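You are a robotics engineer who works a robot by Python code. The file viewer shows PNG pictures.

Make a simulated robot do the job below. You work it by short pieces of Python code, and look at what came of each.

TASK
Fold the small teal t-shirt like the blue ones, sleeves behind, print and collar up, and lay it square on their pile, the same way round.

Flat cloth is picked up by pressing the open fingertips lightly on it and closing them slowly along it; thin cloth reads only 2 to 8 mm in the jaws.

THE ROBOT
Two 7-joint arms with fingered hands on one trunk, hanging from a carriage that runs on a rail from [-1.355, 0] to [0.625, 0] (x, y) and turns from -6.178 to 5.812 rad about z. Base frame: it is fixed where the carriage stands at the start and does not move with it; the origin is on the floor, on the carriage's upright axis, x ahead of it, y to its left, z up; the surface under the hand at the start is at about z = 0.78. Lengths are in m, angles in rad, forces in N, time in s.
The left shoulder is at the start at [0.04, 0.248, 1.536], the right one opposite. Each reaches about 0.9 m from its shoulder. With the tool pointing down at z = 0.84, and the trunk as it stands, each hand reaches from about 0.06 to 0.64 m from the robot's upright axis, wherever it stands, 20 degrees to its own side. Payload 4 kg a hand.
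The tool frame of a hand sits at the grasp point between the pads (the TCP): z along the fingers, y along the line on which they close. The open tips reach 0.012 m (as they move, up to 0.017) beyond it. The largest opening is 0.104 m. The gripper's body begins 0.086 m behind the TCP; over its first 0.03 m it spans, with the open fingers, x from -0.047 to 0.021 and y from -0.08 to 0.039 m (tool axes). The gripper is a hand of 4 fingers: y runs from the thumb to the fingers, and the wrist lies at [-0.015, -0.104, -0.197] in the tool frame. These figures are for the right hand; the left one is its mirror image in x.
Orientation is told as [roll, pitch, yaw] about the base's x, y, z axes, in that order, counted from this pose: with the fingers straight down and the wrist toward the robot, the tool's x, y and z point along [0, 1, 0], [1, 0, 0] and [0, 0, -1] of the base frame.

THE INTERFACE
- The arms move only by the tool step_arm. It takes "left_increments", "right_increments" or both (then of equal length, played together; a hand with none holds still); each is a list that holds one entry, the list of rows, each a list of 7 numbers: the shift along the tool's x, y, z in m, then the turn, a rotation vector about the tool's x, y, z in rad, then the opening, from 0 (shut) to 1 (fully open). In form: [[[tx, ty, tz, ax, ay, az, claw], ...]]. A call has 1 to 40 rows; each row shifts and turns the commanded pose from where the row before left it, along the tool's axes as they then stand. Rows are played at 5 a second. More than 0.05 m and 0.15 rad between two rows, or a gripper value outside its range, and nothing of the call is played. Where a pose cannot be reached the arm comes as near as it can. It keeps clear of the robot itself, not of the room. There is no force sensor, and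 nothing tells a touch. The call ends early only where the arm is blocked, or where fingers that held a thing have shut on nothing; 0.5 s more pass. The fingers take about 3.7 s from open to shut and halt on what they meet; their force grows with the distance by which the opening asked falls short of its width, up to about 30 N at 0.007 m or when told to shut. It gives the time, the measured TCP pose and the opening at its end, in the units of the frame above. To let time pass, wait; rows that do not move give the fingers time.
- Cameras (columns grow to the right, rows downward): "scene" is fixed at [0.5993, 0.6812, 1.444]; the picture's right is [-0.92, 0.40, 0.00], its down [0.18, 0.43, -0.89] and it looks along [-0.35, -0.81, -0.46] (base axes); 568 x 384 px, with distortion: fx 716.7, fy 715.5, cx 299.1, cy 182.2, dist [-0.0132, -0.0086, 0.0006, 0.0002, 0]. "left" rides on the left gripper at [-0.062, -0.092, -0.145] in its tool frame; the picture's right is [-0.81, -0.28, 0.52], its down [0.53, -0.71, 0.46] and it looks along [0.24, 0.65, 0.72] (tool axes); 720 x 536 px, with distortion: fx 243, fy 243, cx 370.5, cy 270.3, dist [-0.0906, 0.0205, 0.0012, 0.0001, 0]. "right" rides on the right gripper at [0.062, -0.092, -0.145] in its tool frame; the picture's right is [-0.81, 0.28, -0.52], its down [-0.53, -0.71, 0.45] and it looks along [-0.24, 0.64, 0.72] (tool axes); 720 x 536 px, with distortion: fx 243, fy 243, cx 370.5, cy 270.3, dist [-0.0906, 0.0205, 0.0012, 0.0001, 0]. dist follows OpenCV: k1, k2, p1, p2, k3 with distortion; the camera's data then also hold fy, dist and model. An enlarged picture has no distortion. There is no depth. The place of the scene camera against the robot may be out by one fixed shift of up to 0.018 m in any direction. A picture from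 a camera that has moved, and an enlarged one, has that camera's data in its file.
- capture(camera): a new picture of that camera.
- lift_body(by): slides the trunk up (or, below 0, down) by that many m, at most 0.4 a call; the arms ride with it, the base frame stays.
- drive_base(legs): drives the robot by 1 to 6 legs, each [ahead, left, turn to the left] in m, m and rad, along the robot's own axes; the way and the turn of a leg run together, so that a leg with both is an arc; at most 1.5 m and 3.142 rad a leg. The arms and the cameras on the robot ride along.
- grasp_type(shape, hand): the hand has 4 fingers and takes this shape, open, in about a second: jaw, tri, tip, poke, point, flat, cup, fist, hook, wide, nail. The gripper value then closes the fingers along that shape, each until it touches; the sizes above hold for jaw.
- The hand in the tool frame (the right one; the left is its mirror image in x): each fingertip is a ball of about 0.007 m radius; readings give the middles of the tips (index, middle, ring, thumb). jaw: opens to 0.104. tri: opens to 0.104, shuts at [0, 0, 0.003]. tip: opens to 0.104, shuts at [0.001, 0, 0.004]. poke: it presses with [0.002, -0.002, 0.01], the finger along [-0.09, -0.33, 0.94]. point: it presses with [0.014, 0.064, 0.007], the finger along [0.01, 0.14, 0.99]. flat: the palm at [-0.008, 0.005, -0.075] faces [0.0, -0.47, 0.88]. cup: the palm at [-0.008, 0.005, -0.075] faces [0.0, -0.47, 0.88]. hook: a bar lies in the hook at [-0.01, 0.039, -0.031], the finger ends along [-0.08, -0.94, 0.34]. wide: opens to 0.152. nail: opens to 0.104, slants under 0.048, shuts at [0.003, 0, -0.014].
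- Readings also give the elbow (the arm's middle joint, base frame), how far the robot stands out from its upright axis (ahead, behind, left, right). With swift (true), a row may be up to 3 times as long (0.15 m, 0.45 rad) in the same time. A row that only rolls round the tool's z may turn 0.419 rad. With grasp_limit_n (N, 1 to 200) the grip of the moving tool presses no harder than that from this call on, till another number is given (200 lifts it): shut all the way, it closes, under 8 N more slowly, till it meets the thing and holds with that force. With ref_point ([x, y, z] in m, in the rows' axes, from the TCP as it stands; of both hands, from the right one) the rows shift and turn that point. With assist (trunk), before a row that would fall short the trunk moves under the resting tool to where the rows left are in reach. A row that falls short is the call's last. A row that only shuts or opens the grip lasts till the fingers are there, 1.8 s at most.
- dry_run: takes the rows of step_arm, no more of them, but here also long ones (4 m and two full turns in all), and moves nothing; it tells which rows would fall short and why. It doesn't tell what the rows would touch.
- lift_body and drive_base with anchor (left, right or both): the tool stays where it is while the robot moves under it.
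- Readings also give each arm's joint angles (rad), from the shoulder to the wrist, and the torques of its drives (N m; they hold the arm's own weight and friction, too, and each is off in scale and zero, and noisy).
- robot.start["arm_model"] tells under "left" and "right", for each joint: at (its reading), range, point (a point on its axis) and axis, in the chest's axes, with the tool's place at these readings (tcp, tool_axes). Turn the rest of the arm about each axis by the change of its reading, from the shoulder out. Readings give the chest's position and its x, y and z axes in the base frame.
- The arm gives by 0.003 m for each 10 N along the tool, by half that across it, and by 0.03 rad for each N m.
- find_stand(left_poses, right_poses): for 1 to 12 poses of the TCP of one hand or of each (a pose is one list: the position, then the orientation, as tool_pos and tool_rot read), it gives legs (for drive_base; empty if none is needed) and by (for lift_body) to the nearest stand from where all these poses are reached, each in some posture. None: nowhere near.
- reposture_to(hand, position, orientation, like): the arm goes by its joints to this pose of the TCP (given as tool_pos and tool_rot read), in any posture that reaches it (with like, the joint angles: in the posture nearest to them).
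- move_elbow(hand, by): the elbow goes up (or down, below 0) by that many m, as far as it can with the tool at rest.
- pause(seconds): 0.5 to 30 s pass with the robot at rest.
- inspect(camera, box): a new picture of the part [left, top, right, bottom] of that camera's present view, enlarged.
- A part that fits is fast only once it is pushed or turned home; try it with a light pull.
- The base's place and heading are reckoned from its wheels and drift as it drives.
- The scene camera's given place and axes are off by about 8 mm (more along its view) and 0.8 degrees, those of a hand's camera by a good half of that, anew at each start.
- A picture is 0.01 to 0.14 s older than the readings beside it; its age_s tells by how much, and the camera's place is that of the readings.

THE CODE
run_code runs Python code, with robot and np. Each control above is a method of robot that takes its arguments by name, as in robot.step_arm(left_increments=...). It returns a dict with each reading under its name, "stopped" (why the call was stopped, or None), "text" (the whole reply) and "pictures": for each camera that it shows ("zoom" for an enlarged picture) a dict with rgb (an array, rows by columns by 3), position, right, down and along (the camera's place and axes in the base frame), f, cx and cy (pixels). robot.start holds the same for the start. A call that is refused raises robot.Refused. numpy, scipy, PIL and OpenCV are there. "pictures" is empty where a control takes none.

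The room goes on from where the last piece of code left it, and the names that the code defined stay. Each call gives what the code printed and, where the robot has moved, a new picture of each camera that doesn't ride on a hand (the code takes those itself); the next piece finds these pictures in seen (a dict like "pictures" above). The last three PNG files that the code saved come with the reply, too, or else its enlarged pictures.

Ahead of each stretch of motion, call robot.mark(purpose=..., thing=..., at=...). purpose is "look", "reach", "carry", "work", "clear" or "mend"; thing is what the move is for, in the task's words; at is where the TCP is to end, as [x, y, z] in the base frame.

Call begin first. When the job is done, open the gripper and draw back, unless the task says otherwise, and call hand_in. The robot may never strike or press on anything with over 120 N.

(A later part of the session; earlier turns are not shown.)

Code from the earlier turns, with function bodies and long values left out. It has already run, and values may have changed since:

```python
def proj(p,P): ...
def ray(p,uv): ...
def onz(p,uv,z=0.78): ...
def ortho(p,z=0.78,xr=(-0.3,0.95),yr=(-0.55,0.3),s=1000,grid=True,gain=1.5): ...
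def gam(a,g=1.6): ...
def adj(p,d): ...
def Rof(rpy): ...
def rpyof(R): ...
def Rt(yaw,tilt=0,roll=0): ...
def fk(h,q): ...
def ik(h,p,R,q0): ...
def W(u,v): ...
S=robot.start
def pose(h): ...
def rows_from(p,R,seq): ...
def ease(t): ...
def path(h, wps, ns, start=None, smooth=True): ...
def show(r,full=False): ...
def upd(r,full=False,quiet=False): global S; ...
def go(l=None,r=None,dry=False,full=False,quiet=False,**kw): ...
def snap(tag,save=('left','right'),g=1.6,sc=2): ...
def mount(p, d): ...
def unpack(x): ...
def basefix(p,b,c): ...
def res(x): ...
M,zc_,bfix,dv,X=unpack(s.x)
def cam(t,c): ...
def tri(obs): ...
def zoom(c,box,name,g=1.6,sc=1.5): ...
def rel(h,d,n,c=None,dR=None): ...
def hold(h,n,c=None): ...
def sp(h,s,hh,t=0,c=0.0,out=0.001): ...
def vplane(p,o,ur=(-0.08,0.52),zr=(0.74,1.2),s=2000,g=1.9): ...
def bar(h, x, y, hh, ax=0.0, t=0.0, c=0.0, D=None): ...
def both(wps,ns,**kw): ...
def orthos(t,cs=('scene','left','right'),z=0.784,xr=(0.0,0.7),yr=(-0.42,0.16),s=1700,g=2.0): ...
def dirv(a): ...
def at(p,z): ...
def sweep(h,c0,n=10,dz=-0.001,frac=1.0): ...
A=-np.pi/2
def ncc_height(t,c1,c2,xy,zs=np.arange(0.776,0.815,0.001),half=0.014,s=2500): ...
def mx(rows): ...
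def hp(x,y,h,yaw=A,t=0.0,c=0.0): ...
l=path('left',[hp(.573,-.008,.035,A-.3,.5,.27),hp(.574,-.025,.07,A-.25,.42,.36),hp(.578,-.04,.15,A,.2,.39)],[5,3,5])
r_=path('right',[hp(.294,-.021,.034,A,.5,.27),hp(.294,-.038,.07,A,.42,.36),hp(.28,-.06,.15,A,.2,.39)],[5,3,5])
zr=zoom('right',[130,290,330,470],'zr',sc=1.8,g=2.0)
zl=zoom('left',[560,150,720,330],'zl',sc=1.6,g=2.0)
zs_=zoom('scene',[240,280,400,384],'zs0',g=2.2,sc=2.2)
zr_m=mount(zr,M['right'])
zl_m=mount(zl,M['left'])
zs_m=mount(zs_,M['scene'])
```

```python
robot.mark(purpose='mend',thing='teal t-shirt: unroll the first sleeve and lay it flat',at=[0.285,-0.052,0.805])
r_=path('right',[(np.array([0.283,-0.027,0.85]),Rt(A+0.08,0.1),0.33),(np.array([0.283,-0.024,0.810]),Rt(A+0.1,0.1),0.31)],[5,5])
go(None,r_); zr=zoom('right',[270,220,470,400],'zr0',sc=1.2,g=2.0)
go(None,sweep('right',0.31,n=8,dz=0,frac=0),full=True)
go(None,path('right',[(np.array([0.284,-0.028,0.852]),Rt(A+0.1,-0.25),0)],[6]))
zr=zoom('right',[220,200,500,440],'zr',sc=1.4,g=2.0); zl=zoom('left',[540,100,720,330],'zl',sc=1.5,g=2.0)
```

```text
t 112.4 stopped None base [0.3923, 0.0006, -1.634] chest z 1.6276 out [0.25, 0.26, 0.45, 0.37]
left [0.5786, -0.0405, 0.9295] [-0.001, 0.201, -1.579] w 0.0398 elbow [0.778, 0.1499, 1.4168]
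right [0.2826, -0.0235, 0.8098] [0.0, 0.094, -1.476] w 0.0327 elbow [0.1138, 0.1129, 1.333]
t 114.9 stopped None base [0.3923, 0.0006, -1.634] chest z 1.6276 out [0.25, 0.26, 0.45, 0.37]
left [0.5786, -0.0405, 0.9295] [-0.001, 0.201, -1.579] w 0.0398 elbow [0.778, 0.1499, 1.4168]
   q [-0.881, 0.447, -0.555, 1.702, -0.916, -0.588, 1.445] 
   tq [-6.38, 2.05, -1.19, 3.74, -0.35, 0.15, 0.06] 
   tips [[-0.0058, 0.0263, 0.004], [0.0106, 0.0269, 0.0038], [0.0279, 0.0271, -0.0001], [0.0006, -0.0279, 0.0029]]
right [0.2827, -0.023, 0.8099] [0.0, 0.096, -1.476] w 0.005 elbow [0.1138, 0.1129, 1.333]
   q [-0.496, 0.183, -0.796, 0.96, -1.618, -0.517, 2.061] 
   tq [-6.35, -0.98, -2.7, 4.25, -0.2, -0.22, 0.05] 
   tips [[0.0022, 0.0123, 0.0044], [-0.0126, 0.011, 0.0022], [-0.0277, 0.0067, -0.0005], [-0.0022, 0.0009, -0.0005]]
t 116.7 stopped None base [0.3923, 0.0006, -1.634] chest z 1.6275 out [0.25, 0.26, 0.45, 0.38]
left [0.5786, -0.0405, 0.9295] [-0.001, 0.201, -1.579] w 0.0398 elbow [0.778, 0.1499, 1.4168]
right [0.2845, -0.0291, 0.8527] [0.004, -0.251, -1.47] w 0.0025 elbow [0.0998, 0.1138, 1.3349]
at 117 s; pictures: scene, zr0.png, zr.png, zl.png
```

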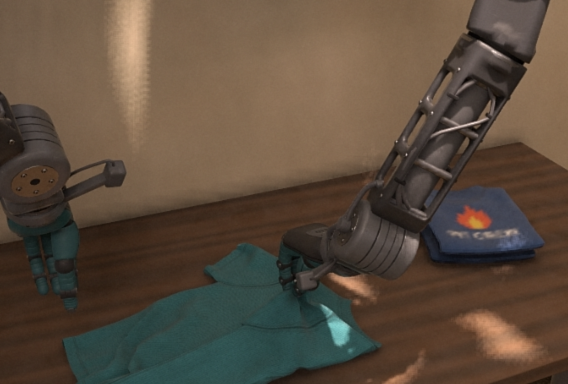

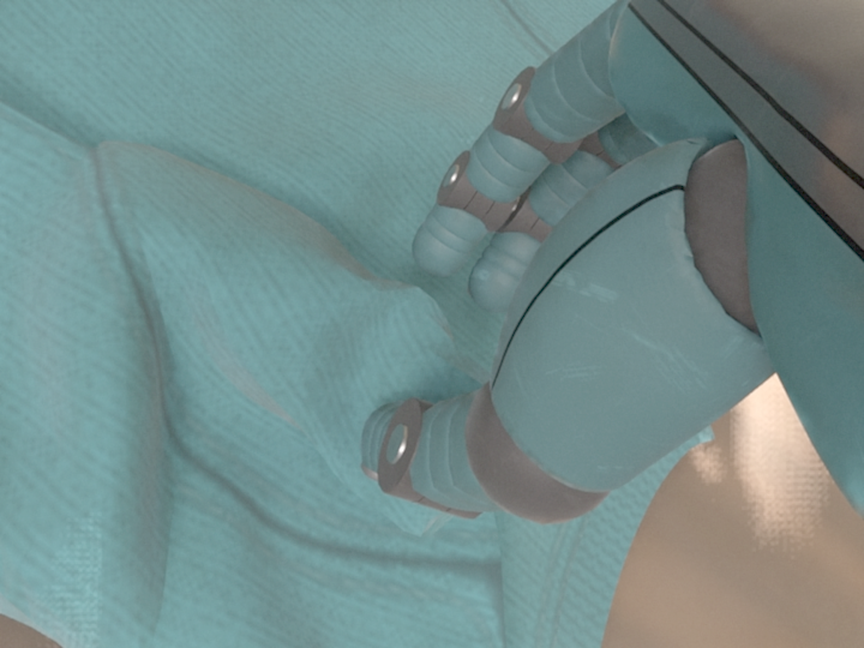

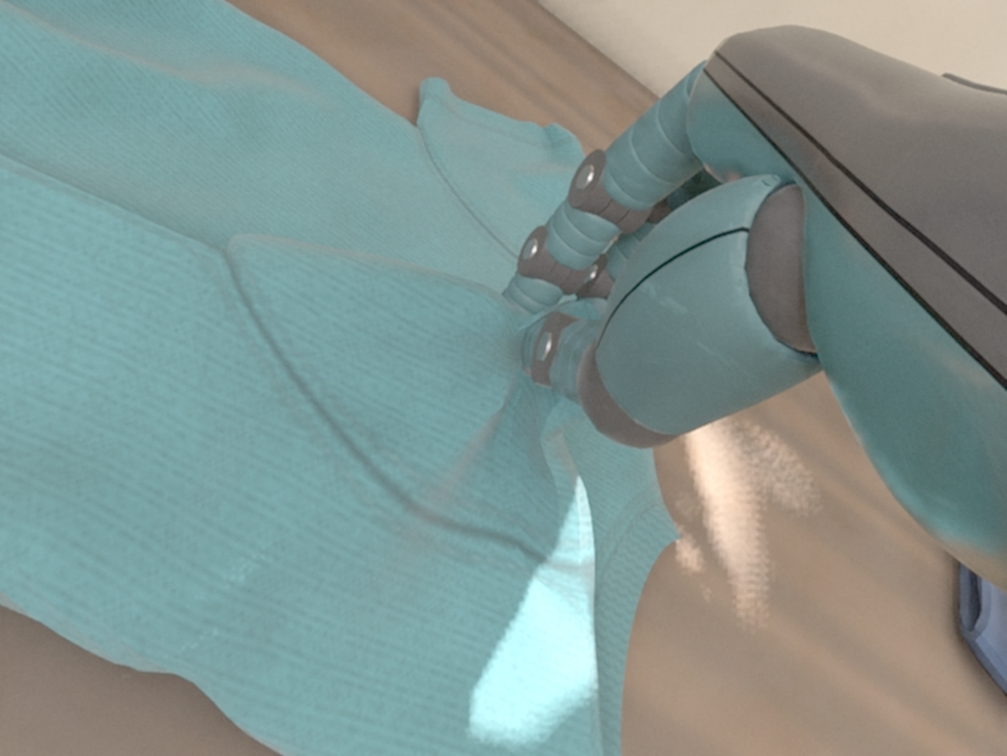

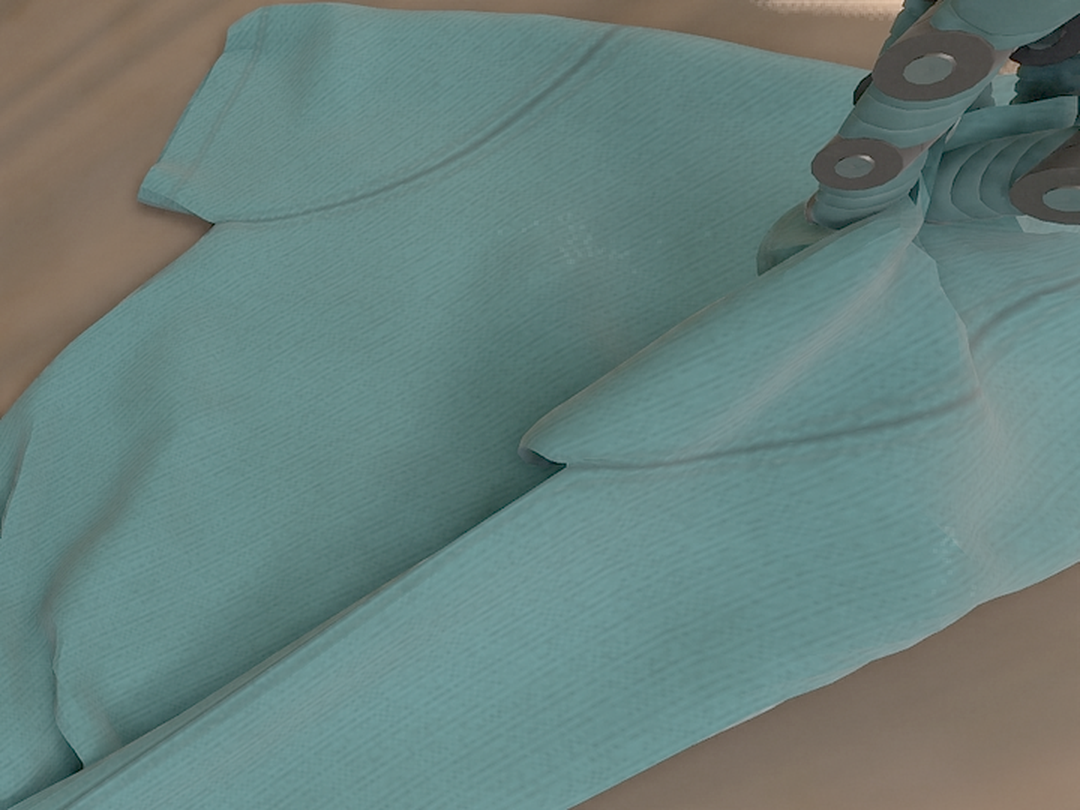

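```python
zs_=zoom('scene',[220,250,400,384],'zs0',g=2.3,sc=2.3); zl=zoom('left',[610,120,720,260],'zl',sc=1.6,g=2.3)
P=snap('t',save=()); orthos('t',cs=('scene',),xr=(0.15,0.45),yr=(-0.15,0.1),s=3500)
```

```text
at 117 s; pictures: zs0.png, zl.png, o_t_scene.png
```

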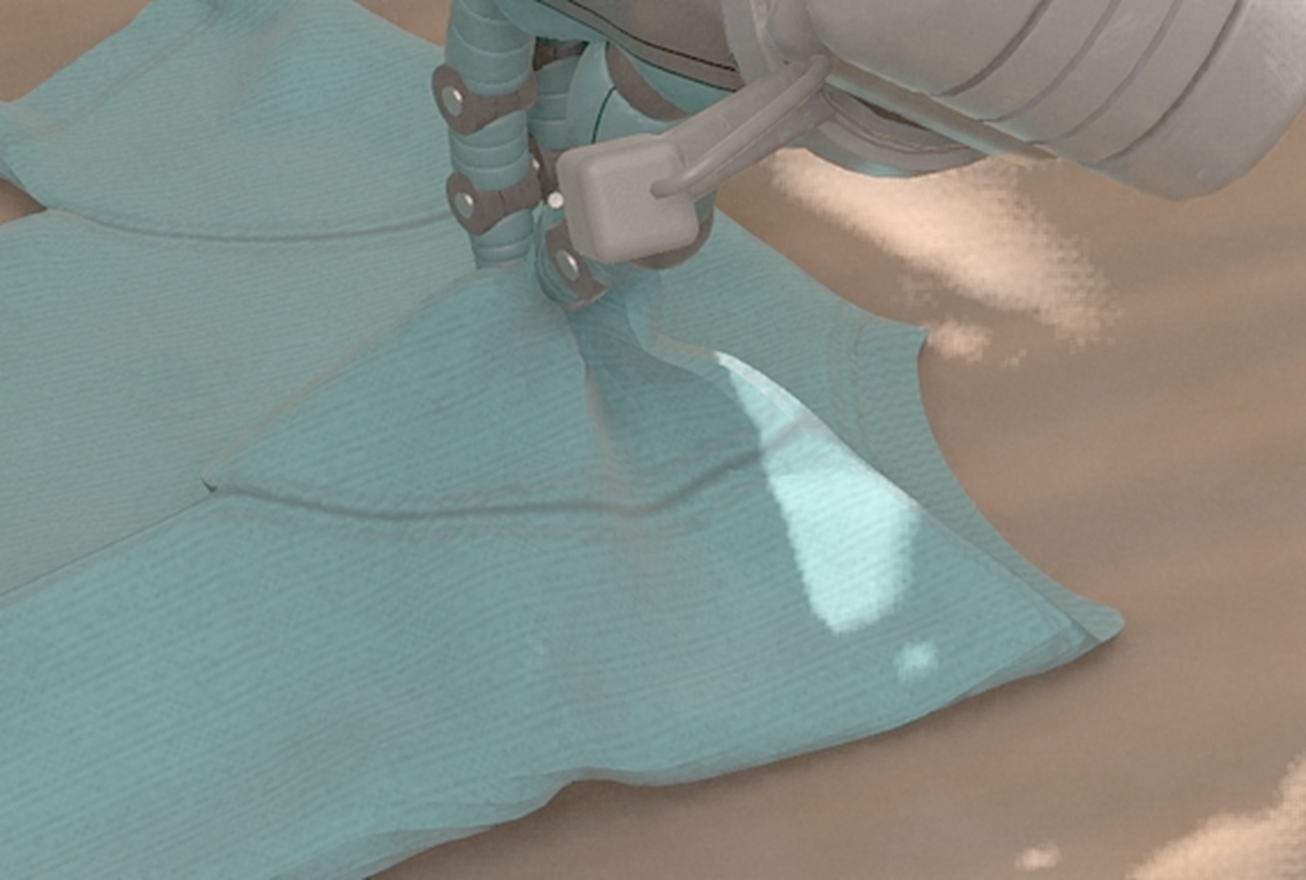

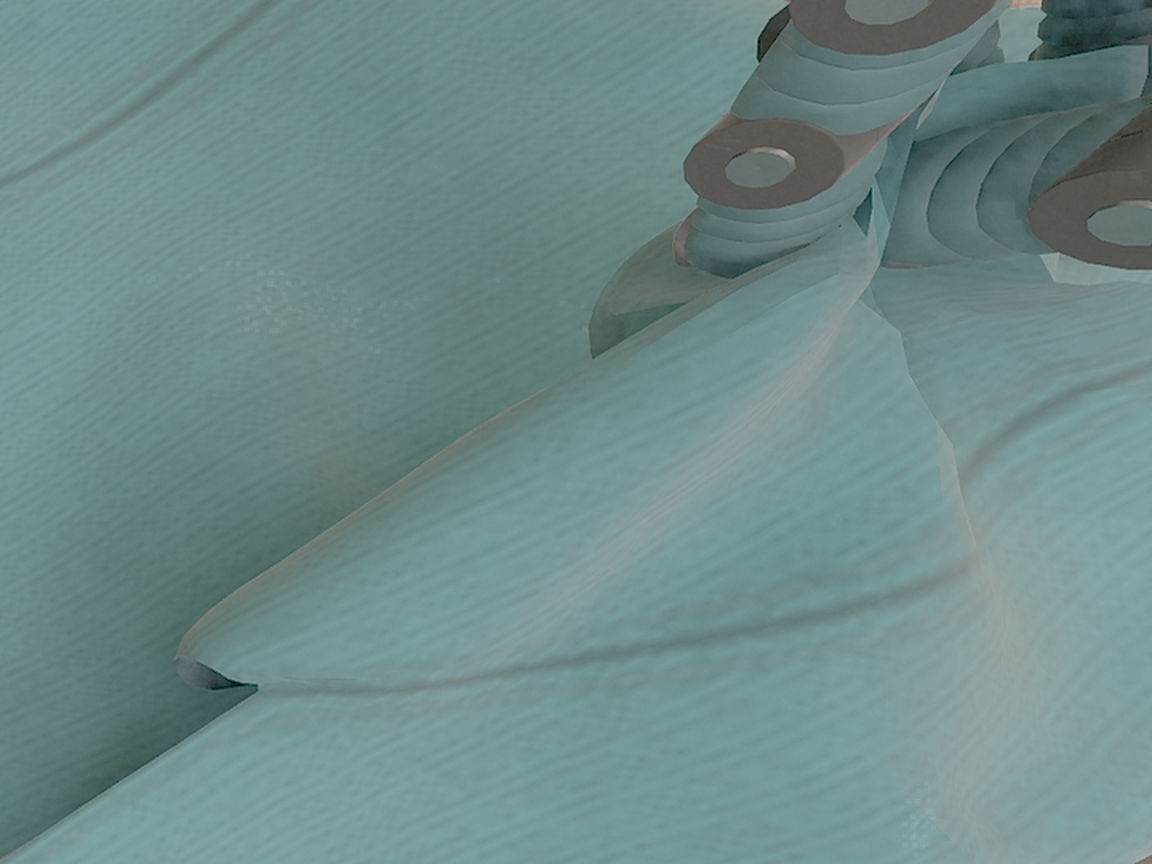

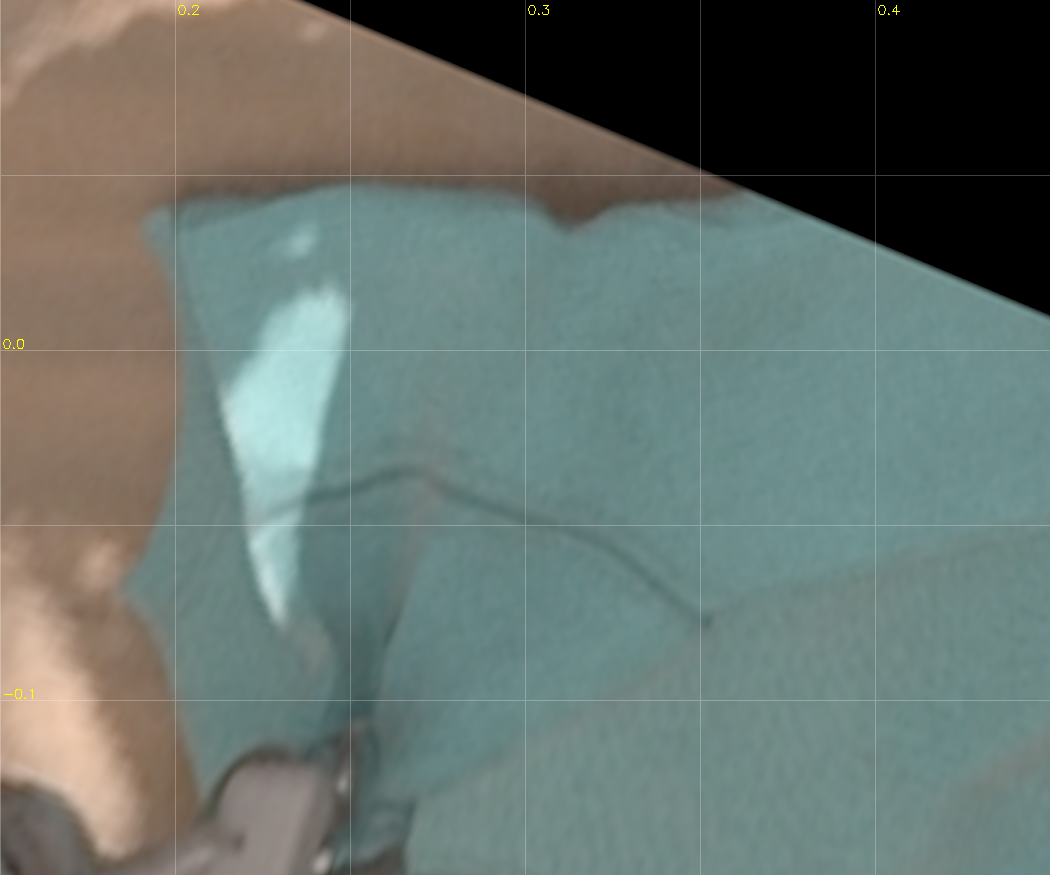

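```python
AR=A+0.1
for t in [-0.25,-0.1]:
    r_=path('right',[hp(.287,0.005,.092,AR,t),hp(.29,.045,.06,AR,t),hp(.291,.08,.03,AR,t),hp(.29,.04,.026,AR,t),hp(.288,-.003,.026,AR,t-0.05)],[4,3,4,4,4])
    o=go(None,r_,dry=True)
```

```text
right hand would fall short: row 8, 9, 10, 11 (row 8: the arm is stretched; short by 0.003 m and 0.0 rad; the last pose is in reach with the trunk moved by -0.1 m; with assist the robot looks for a place from which the rows are in reach)
right fingertips at the last pose, as now bent (base frame): [[0.297, -0.012, 0.804], [0.278, -0.014, 0.804], [0.26, -0.008, 0.806], [0.287, -0.003, 0.807]]
every row is in reach
right fingertips at the last pose, as now bent (base frame): [[0.297, -0.012, 0.803], [0.278, -0.014, 0.803], [0.26, -0.008, 0.806], [0.287, -0.003, 0.807]]
at 117 s; pictures: scene
```

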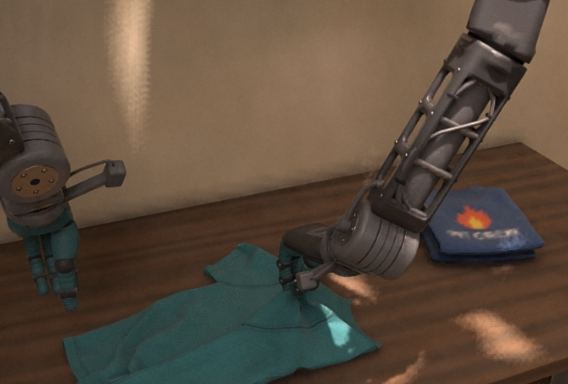

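```python
t=-0.12
r_=path('right',[hp(.287,0.005,.09,AR,-0.2),hp(.29,.045,.06,AR,t),hp(.291,.08,.03,AR,t)],[4,3,4])
go(None,r_,full=True)
zs_=zoom('scene',[220,250,420,384],'zs0',g=2.3,sc=2.0); zl=zoom('left',[540,130,720,360],'zl',sc=1.6,g=2.3); zr=zoom('right',[200,150,500,440],'zr',sc=1.4,g=2.0)
```

```text
t 119.6 stopped None base [0.3923, 0.0006, -1.634] chest z 1.6269 out [0.25, 0.26, 0.45, 0.31]
left [0.5788, -0.0406, 0.9296] [-0.001, 0.201, -1.579] w 0.0398 elbow [0.778, 0.1499, 1.4168]
   q [-0.883, 0.447, -0.557, 1.705, -0.915, -0.59, 1.443] 
   tq [-6.44, 2.52, -1.13, 3.61, -0.36, 0.17, 0.09] 
   tips [[-0.0058, 0.0263, 0.004], [0.0106, 0.0269, 0.0038], [0.0279, 0.0271, -0.0001], [0.0006, -0.0279, 0.0029]]
right [0.2911, 0.0754, 0.8143] [-0.003, -0.119, -1.468] w 0.0025 elbow [0.1958, 0.087, 1.3251]
   q [-0.405, -0.058, -1.089, 0.215, -2.056, -1.051, 2.796] 
   tq [-8.9, -2.92, -2.09, 1.18, -0.27, -0.5, 0.07] 
   tips [[0.0076, 0.0096, 0.0042], [-0.0114, 0.0096, 0.0044], [-0.028, 0.0025, -0.0004], [-0.0012, 0.0012, -0.0008]]
at 120 s; pictures: scene, zs0.png, zl.png, zr.png
```

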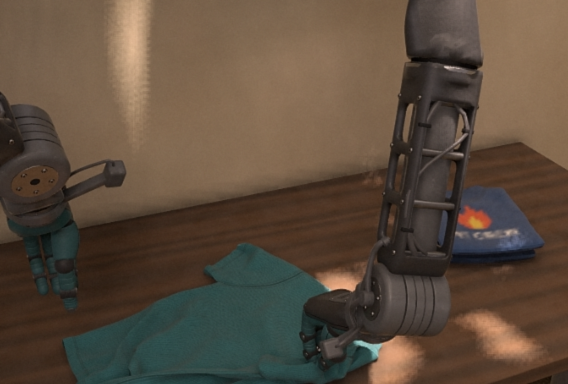

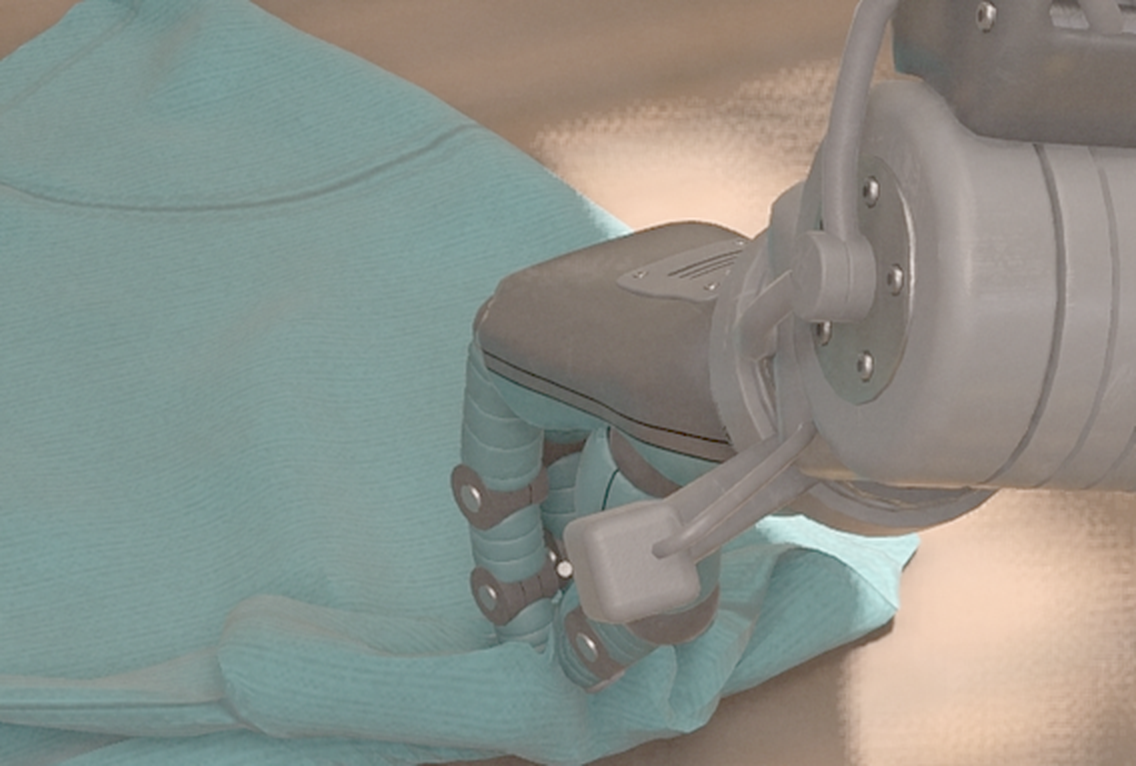

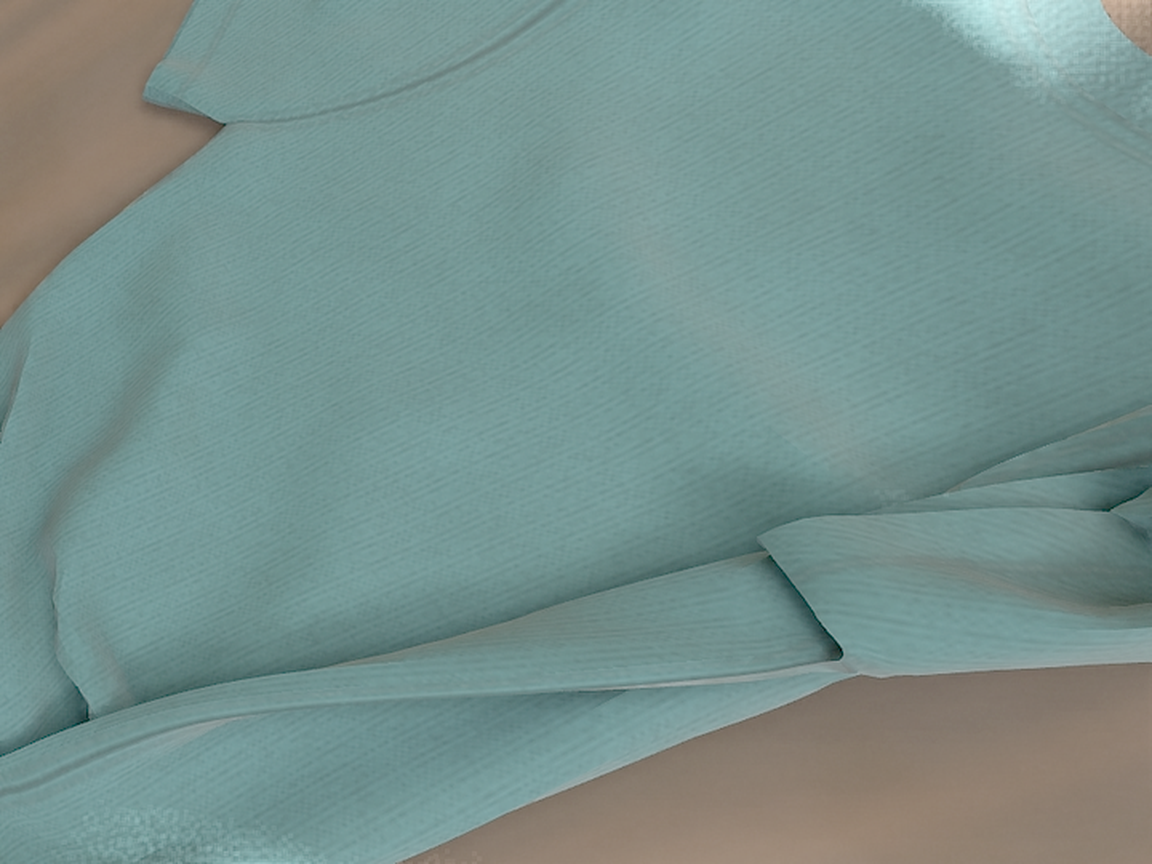

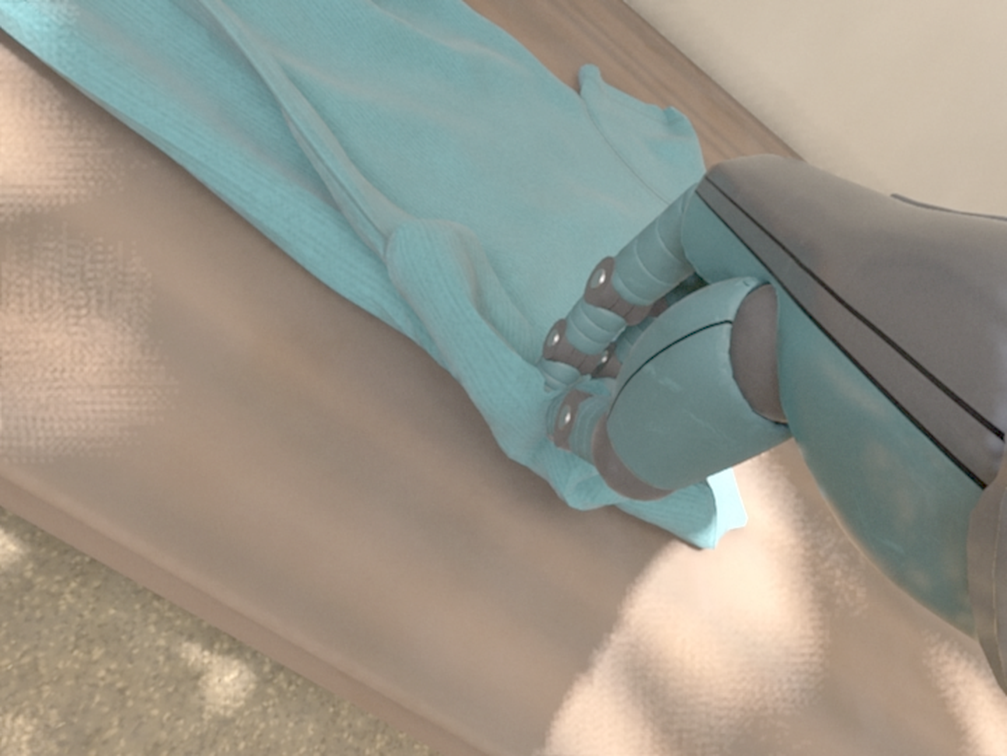

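```python
r_=path('right',[hp(.289,.035,.031,AR,-0.2),hp(.286,-.012,.029,AR,-0.25)],[4,5])
go(None,r_,full=True)
zs_=zoom('scene',[220,250,420,384],'zs0',g=2.3,sc=2.0); zl=zoom('left',[540,110,720,340],'zl',sc=1.6,g=2.3); zr=zoom('right',[200,150,500,440],'zr',sc=1.4,g=2.0)
```

```text
t 121.1 stopped None base [0.3923, 0.0006, -1.634] chest z 1.627 out [0.25, 0.26, 0.45, 0.31]
left [0.5783, -0.0406, 0.9295] [-0.003, 0.201, -1.579] w 0.0398 elbow [0.778, 0.1499, 1.4168]
   q [-0.883, 0.447, -0.555, 1.705, -0.915, -0.59, 1.443] 
   tq [-6.8, 2.88, -1.2, 3.88, -0.32, 0.02, 0.03] 
   tips [[-0.0058, 0.0263, 0.004], [0.0106, 0.0269, 0.0038], [0.0279, 0.0271, -0.0001], [0.0006, -0.0279, 0.0029]]
right [0.2888, 0.0584, 0.815] [0.0, -0.155, -1.468] w 0.0025 elbow [0.1951, 0.0811, 1.323]
   q [-0.382, -0.052, -1.145, 0.215, -2.014, -1.073, 2.81] 
   tq [-8.2, -2.79, -2.17, 1.62, -0.2, -0.7, 0.07] 
   tips [[0.0076, 0.0096, 0.0042], [-0.0114, 0.0096, 0.0044], [-0.028, 0.0025, -0.0004], [-0.0012, 0.0012, -0.0008]]
at 121 s; pictures: scene, zs0.png, zl.png, zr.png
```

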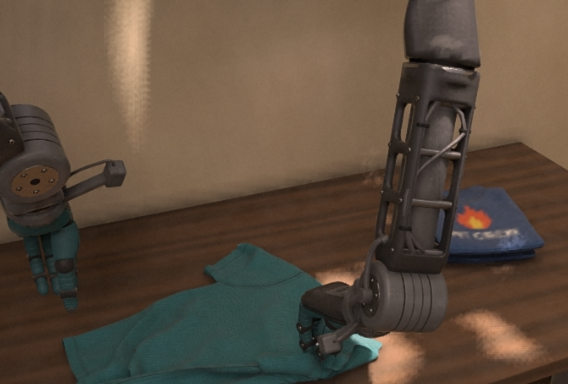

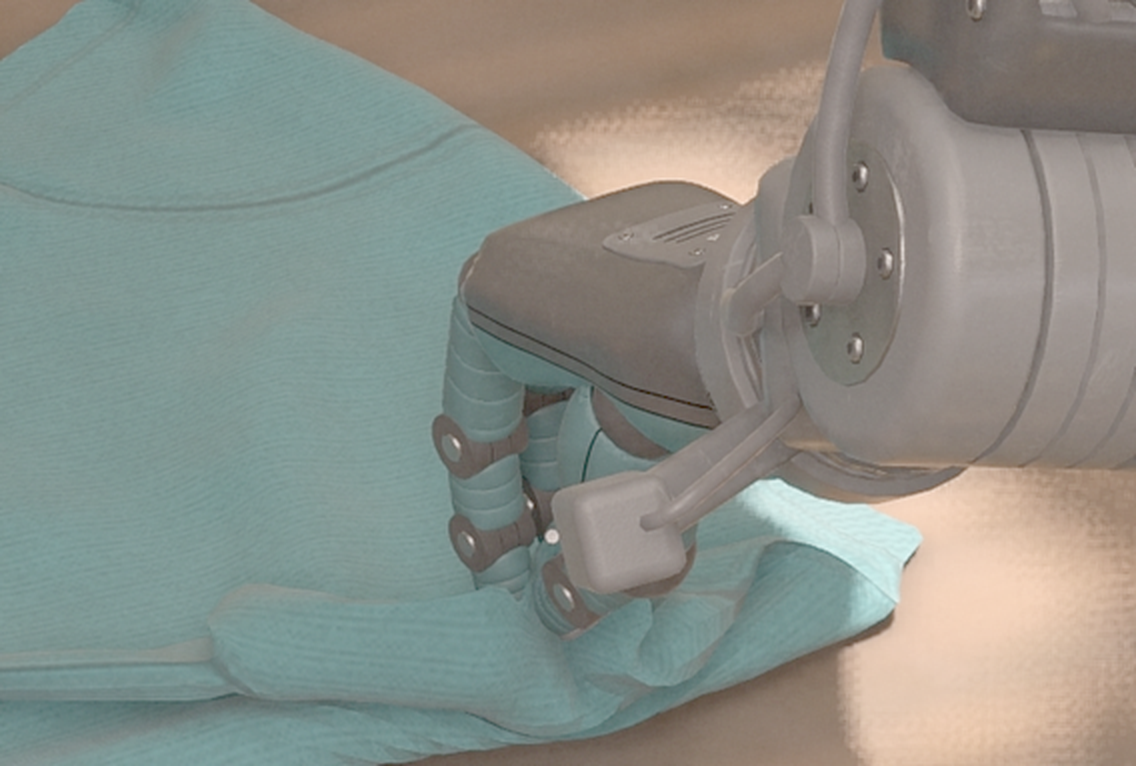

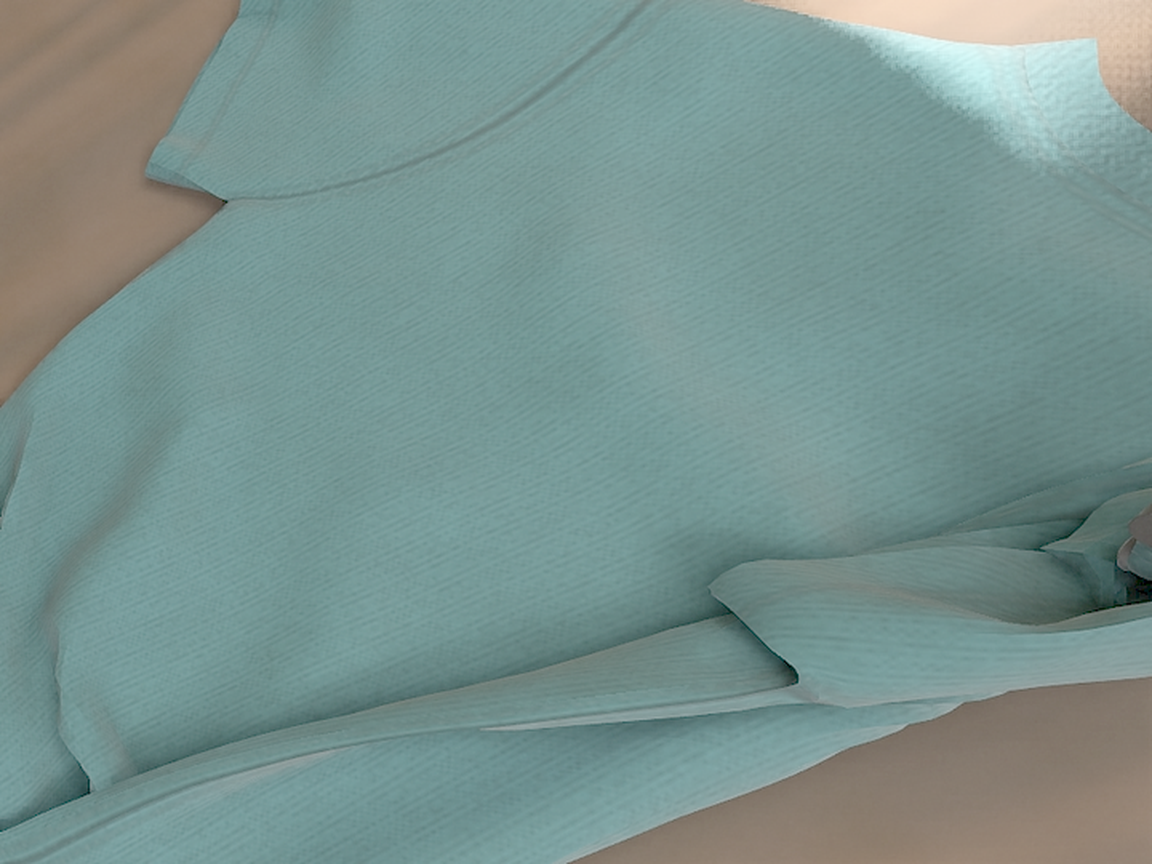

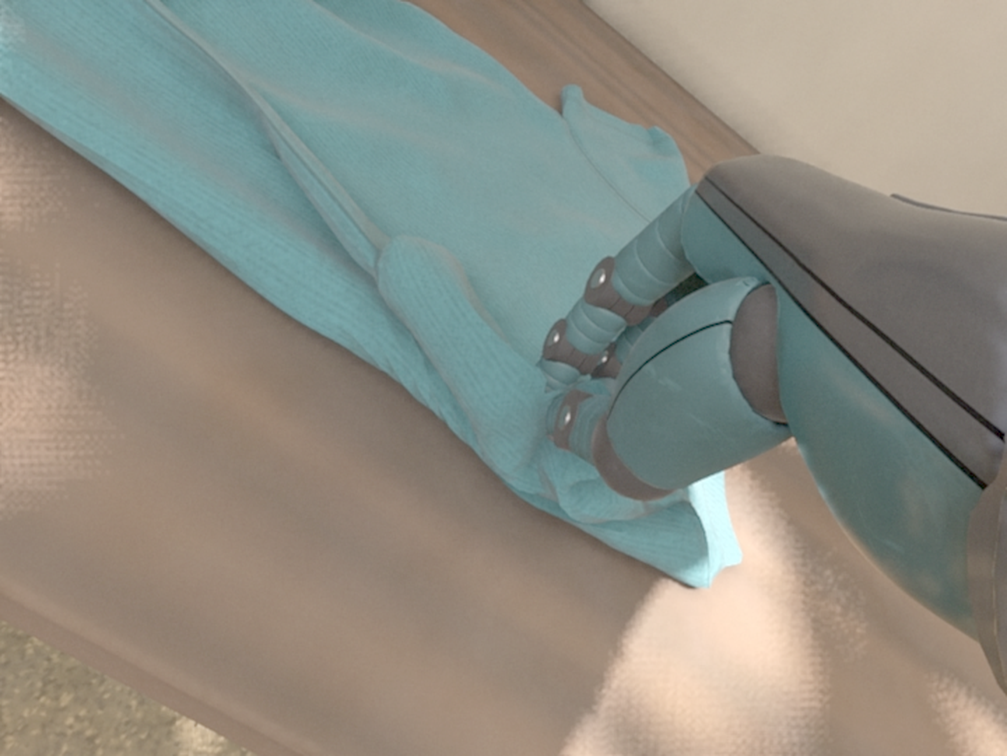

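```python
print(S['text'][-400:])
upd(robot.lift_body(by=-0.07,anchor='both'),full=True)
zl=zoom('left',[620,200,720,320],'zl',sc=1.6,g=2.4); zr=zoom('right',[290,230,420,360],'zr',sc=1.6,g=2.2)
```

```text
s the arm can: row 3 (row 3: the arm is stretched; short by 0.012 m and 0.017 rad)
right joints allow a turn about the tool's z of: [0.0, -3.84]
trunk travel left (down, up): [-0.749, 0.014]
robot x, y, heading: [0.3923, 0.0006, -1.634]
stands out: [0.25, 0.26, 0.45, 0.31]
chest position: [0.3933, -0.0002, 1.627]
chest axes: [[-0.0648, -0.9979, 0.0], [0.9979, -0.0648, -0.0002], [0.0001, 0.0, 1.0]]
t 123.2 stopped None base [0.3923, 0.0006, -1.634] chest z 1.5598 out [0.25, 0.27, 0.48, 0.4]
left [0.5785, -0.0406, 0.9297] [-0.001, 0.201, -1.581] w 0.0398 elbow [0.8068, 0.1629, 1.388]
   q [-1.019, 0.545, -0.539, 1.969, -0.836, -0.702, 1.354] 
   tq [-6.32, 1.5, -1.41, 4.02, -0.5, 0.32, 0.1] 
   tips [[-0.0058, 0.0263, 0.004], [0.0106, 0.0269, 0.0038], [0.0279, 0.0271, -0.0001], [0.0006, -0.0279, 0.0029]]
right [0.2894, 0.0591, 0.8148] [0.0, -0.152, -1.468] w 0.0025 elbow [0.0882, 0.166, 1.3012]
   q [-0.677, 0.284, -0.963, 1.045, -1.946, -0.901, 2.381] 
   tq [-10.02, -0.09, -4.3, 3.64, -0.52, -0.55, 0.14] 
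   tips [[0.0076, 0.0096, 0.0042], [-0.0114, 0.0096, 0.0044], [-0.028, 0.0025, -0.0004], [-0.0012, 0.0012, -0.0008]]
at 123 s; pictures: scene, zl.png, zr.png
```

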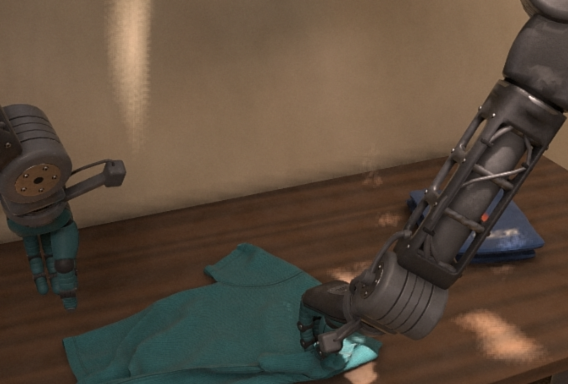

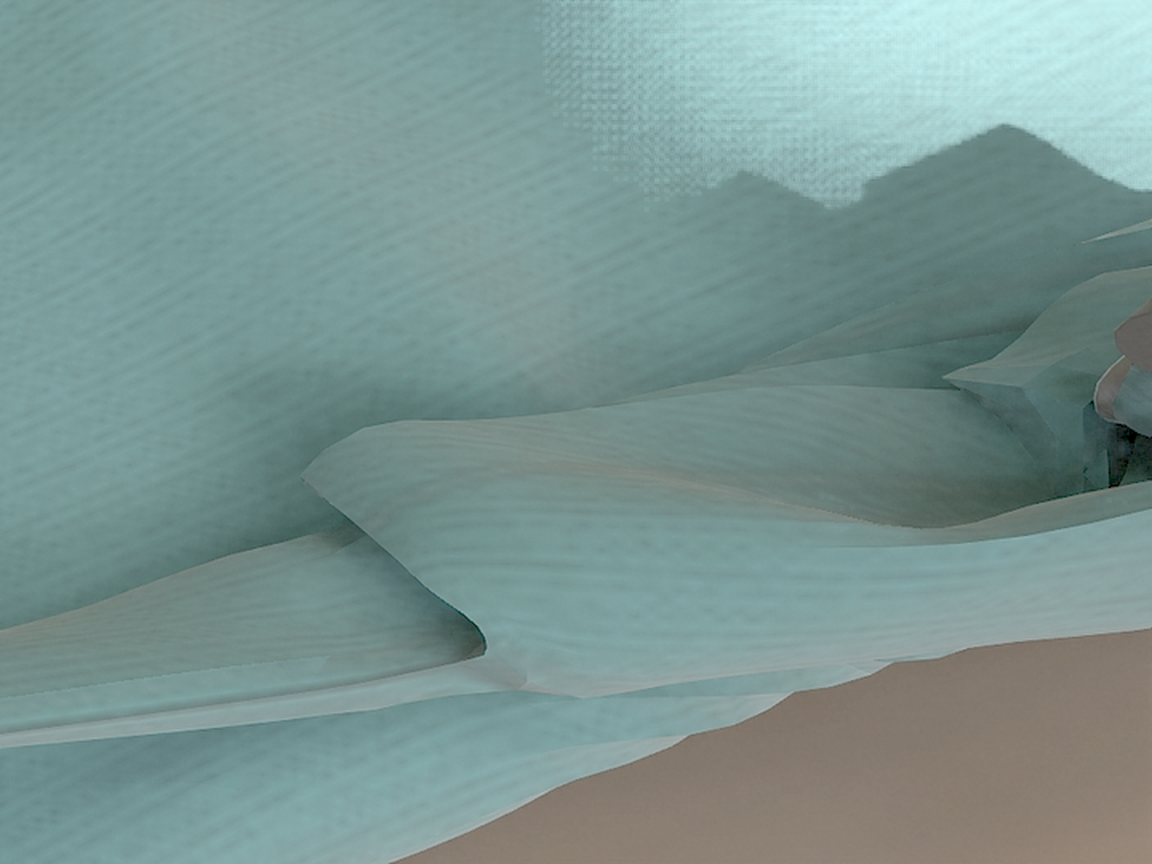

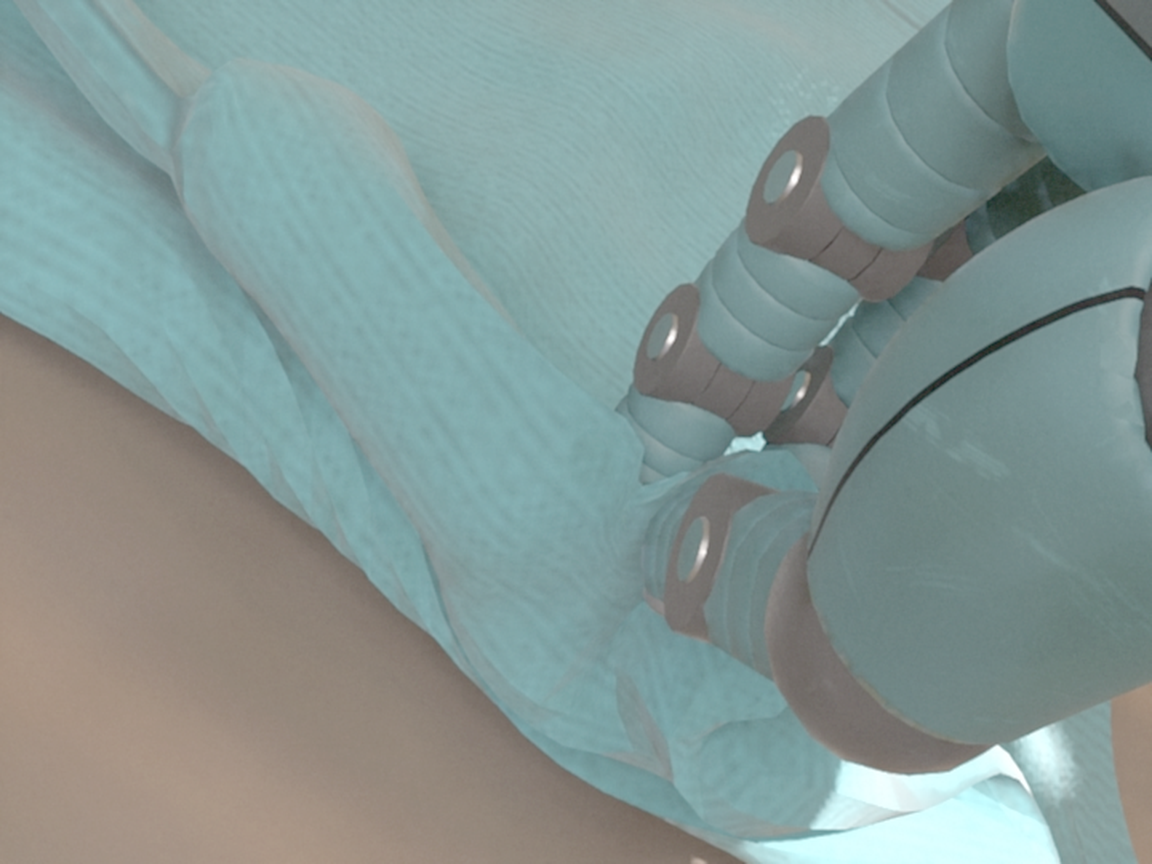

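```python
r_=path('right',[hp(.288,.025,.034,AR,-0.15),hp(.286,-.018,.028,AR,-0.15)],[4,5])
go(None,r_,full=True)
zs_=zoom('scene',[220,250,420,384],'zs0',g=2.3,sc=2.0); zl=zoom('left',[540,110,720,340],'zl',sc=1.6,g=2.3); P=snap('u',save=()); orthos('u',cs=('right',),xr=(0.15,0.5),yr=(-0.15,0.1),s=3300)
```

```text
t 125.4 stopped None base [0.3923, 0.0006, -1.634] chest z 1.5598 out [0.25, 0.27, 0.48, 0.41]
left [0.5784, -0.0404, 0.9295] [-0.001, 0.201, -1.581] w 0.0398 elbow [0.8071, 0.163, 1.387]
   q [-1.019, 0.543, -0.539, 1.969, -0.838, -0.702, 1.354] 
   tq [-6.56, 2.08, -1.38, 4.15, -0.37, 0.17, 0.06] 
   tips [[-0.0058, 0.0263, 0.004], [0.0106, 0.0269, 0.0038], [0.0279, 0.0271, -0.0001], [0.0006, -0.0279, 0.0029]]
right [0.2861, -0.0184, 0.8081] [0.0, -0.152, -1.468] w 0.0025 elbow [0.0791, 0.1472, 1.29]
   q [-0.613, 0.305, -0.897, 1.155, -1.845, -0.761, 2.257] 
   tq [-7.98, -0.16, -3.33, 4.84, -0.37, -0.3, 0.05] 
   tips [[0.0076, 0.0096, 0.0042], [-0.0114, 0.0096, 0.0044], [-0.028, 0.0025, -0.0004], [-0.0012, 0.0012, -0.0008]]
at 126 s; pictures: scene, zs0.png, zl.png, o_u_right.png
```

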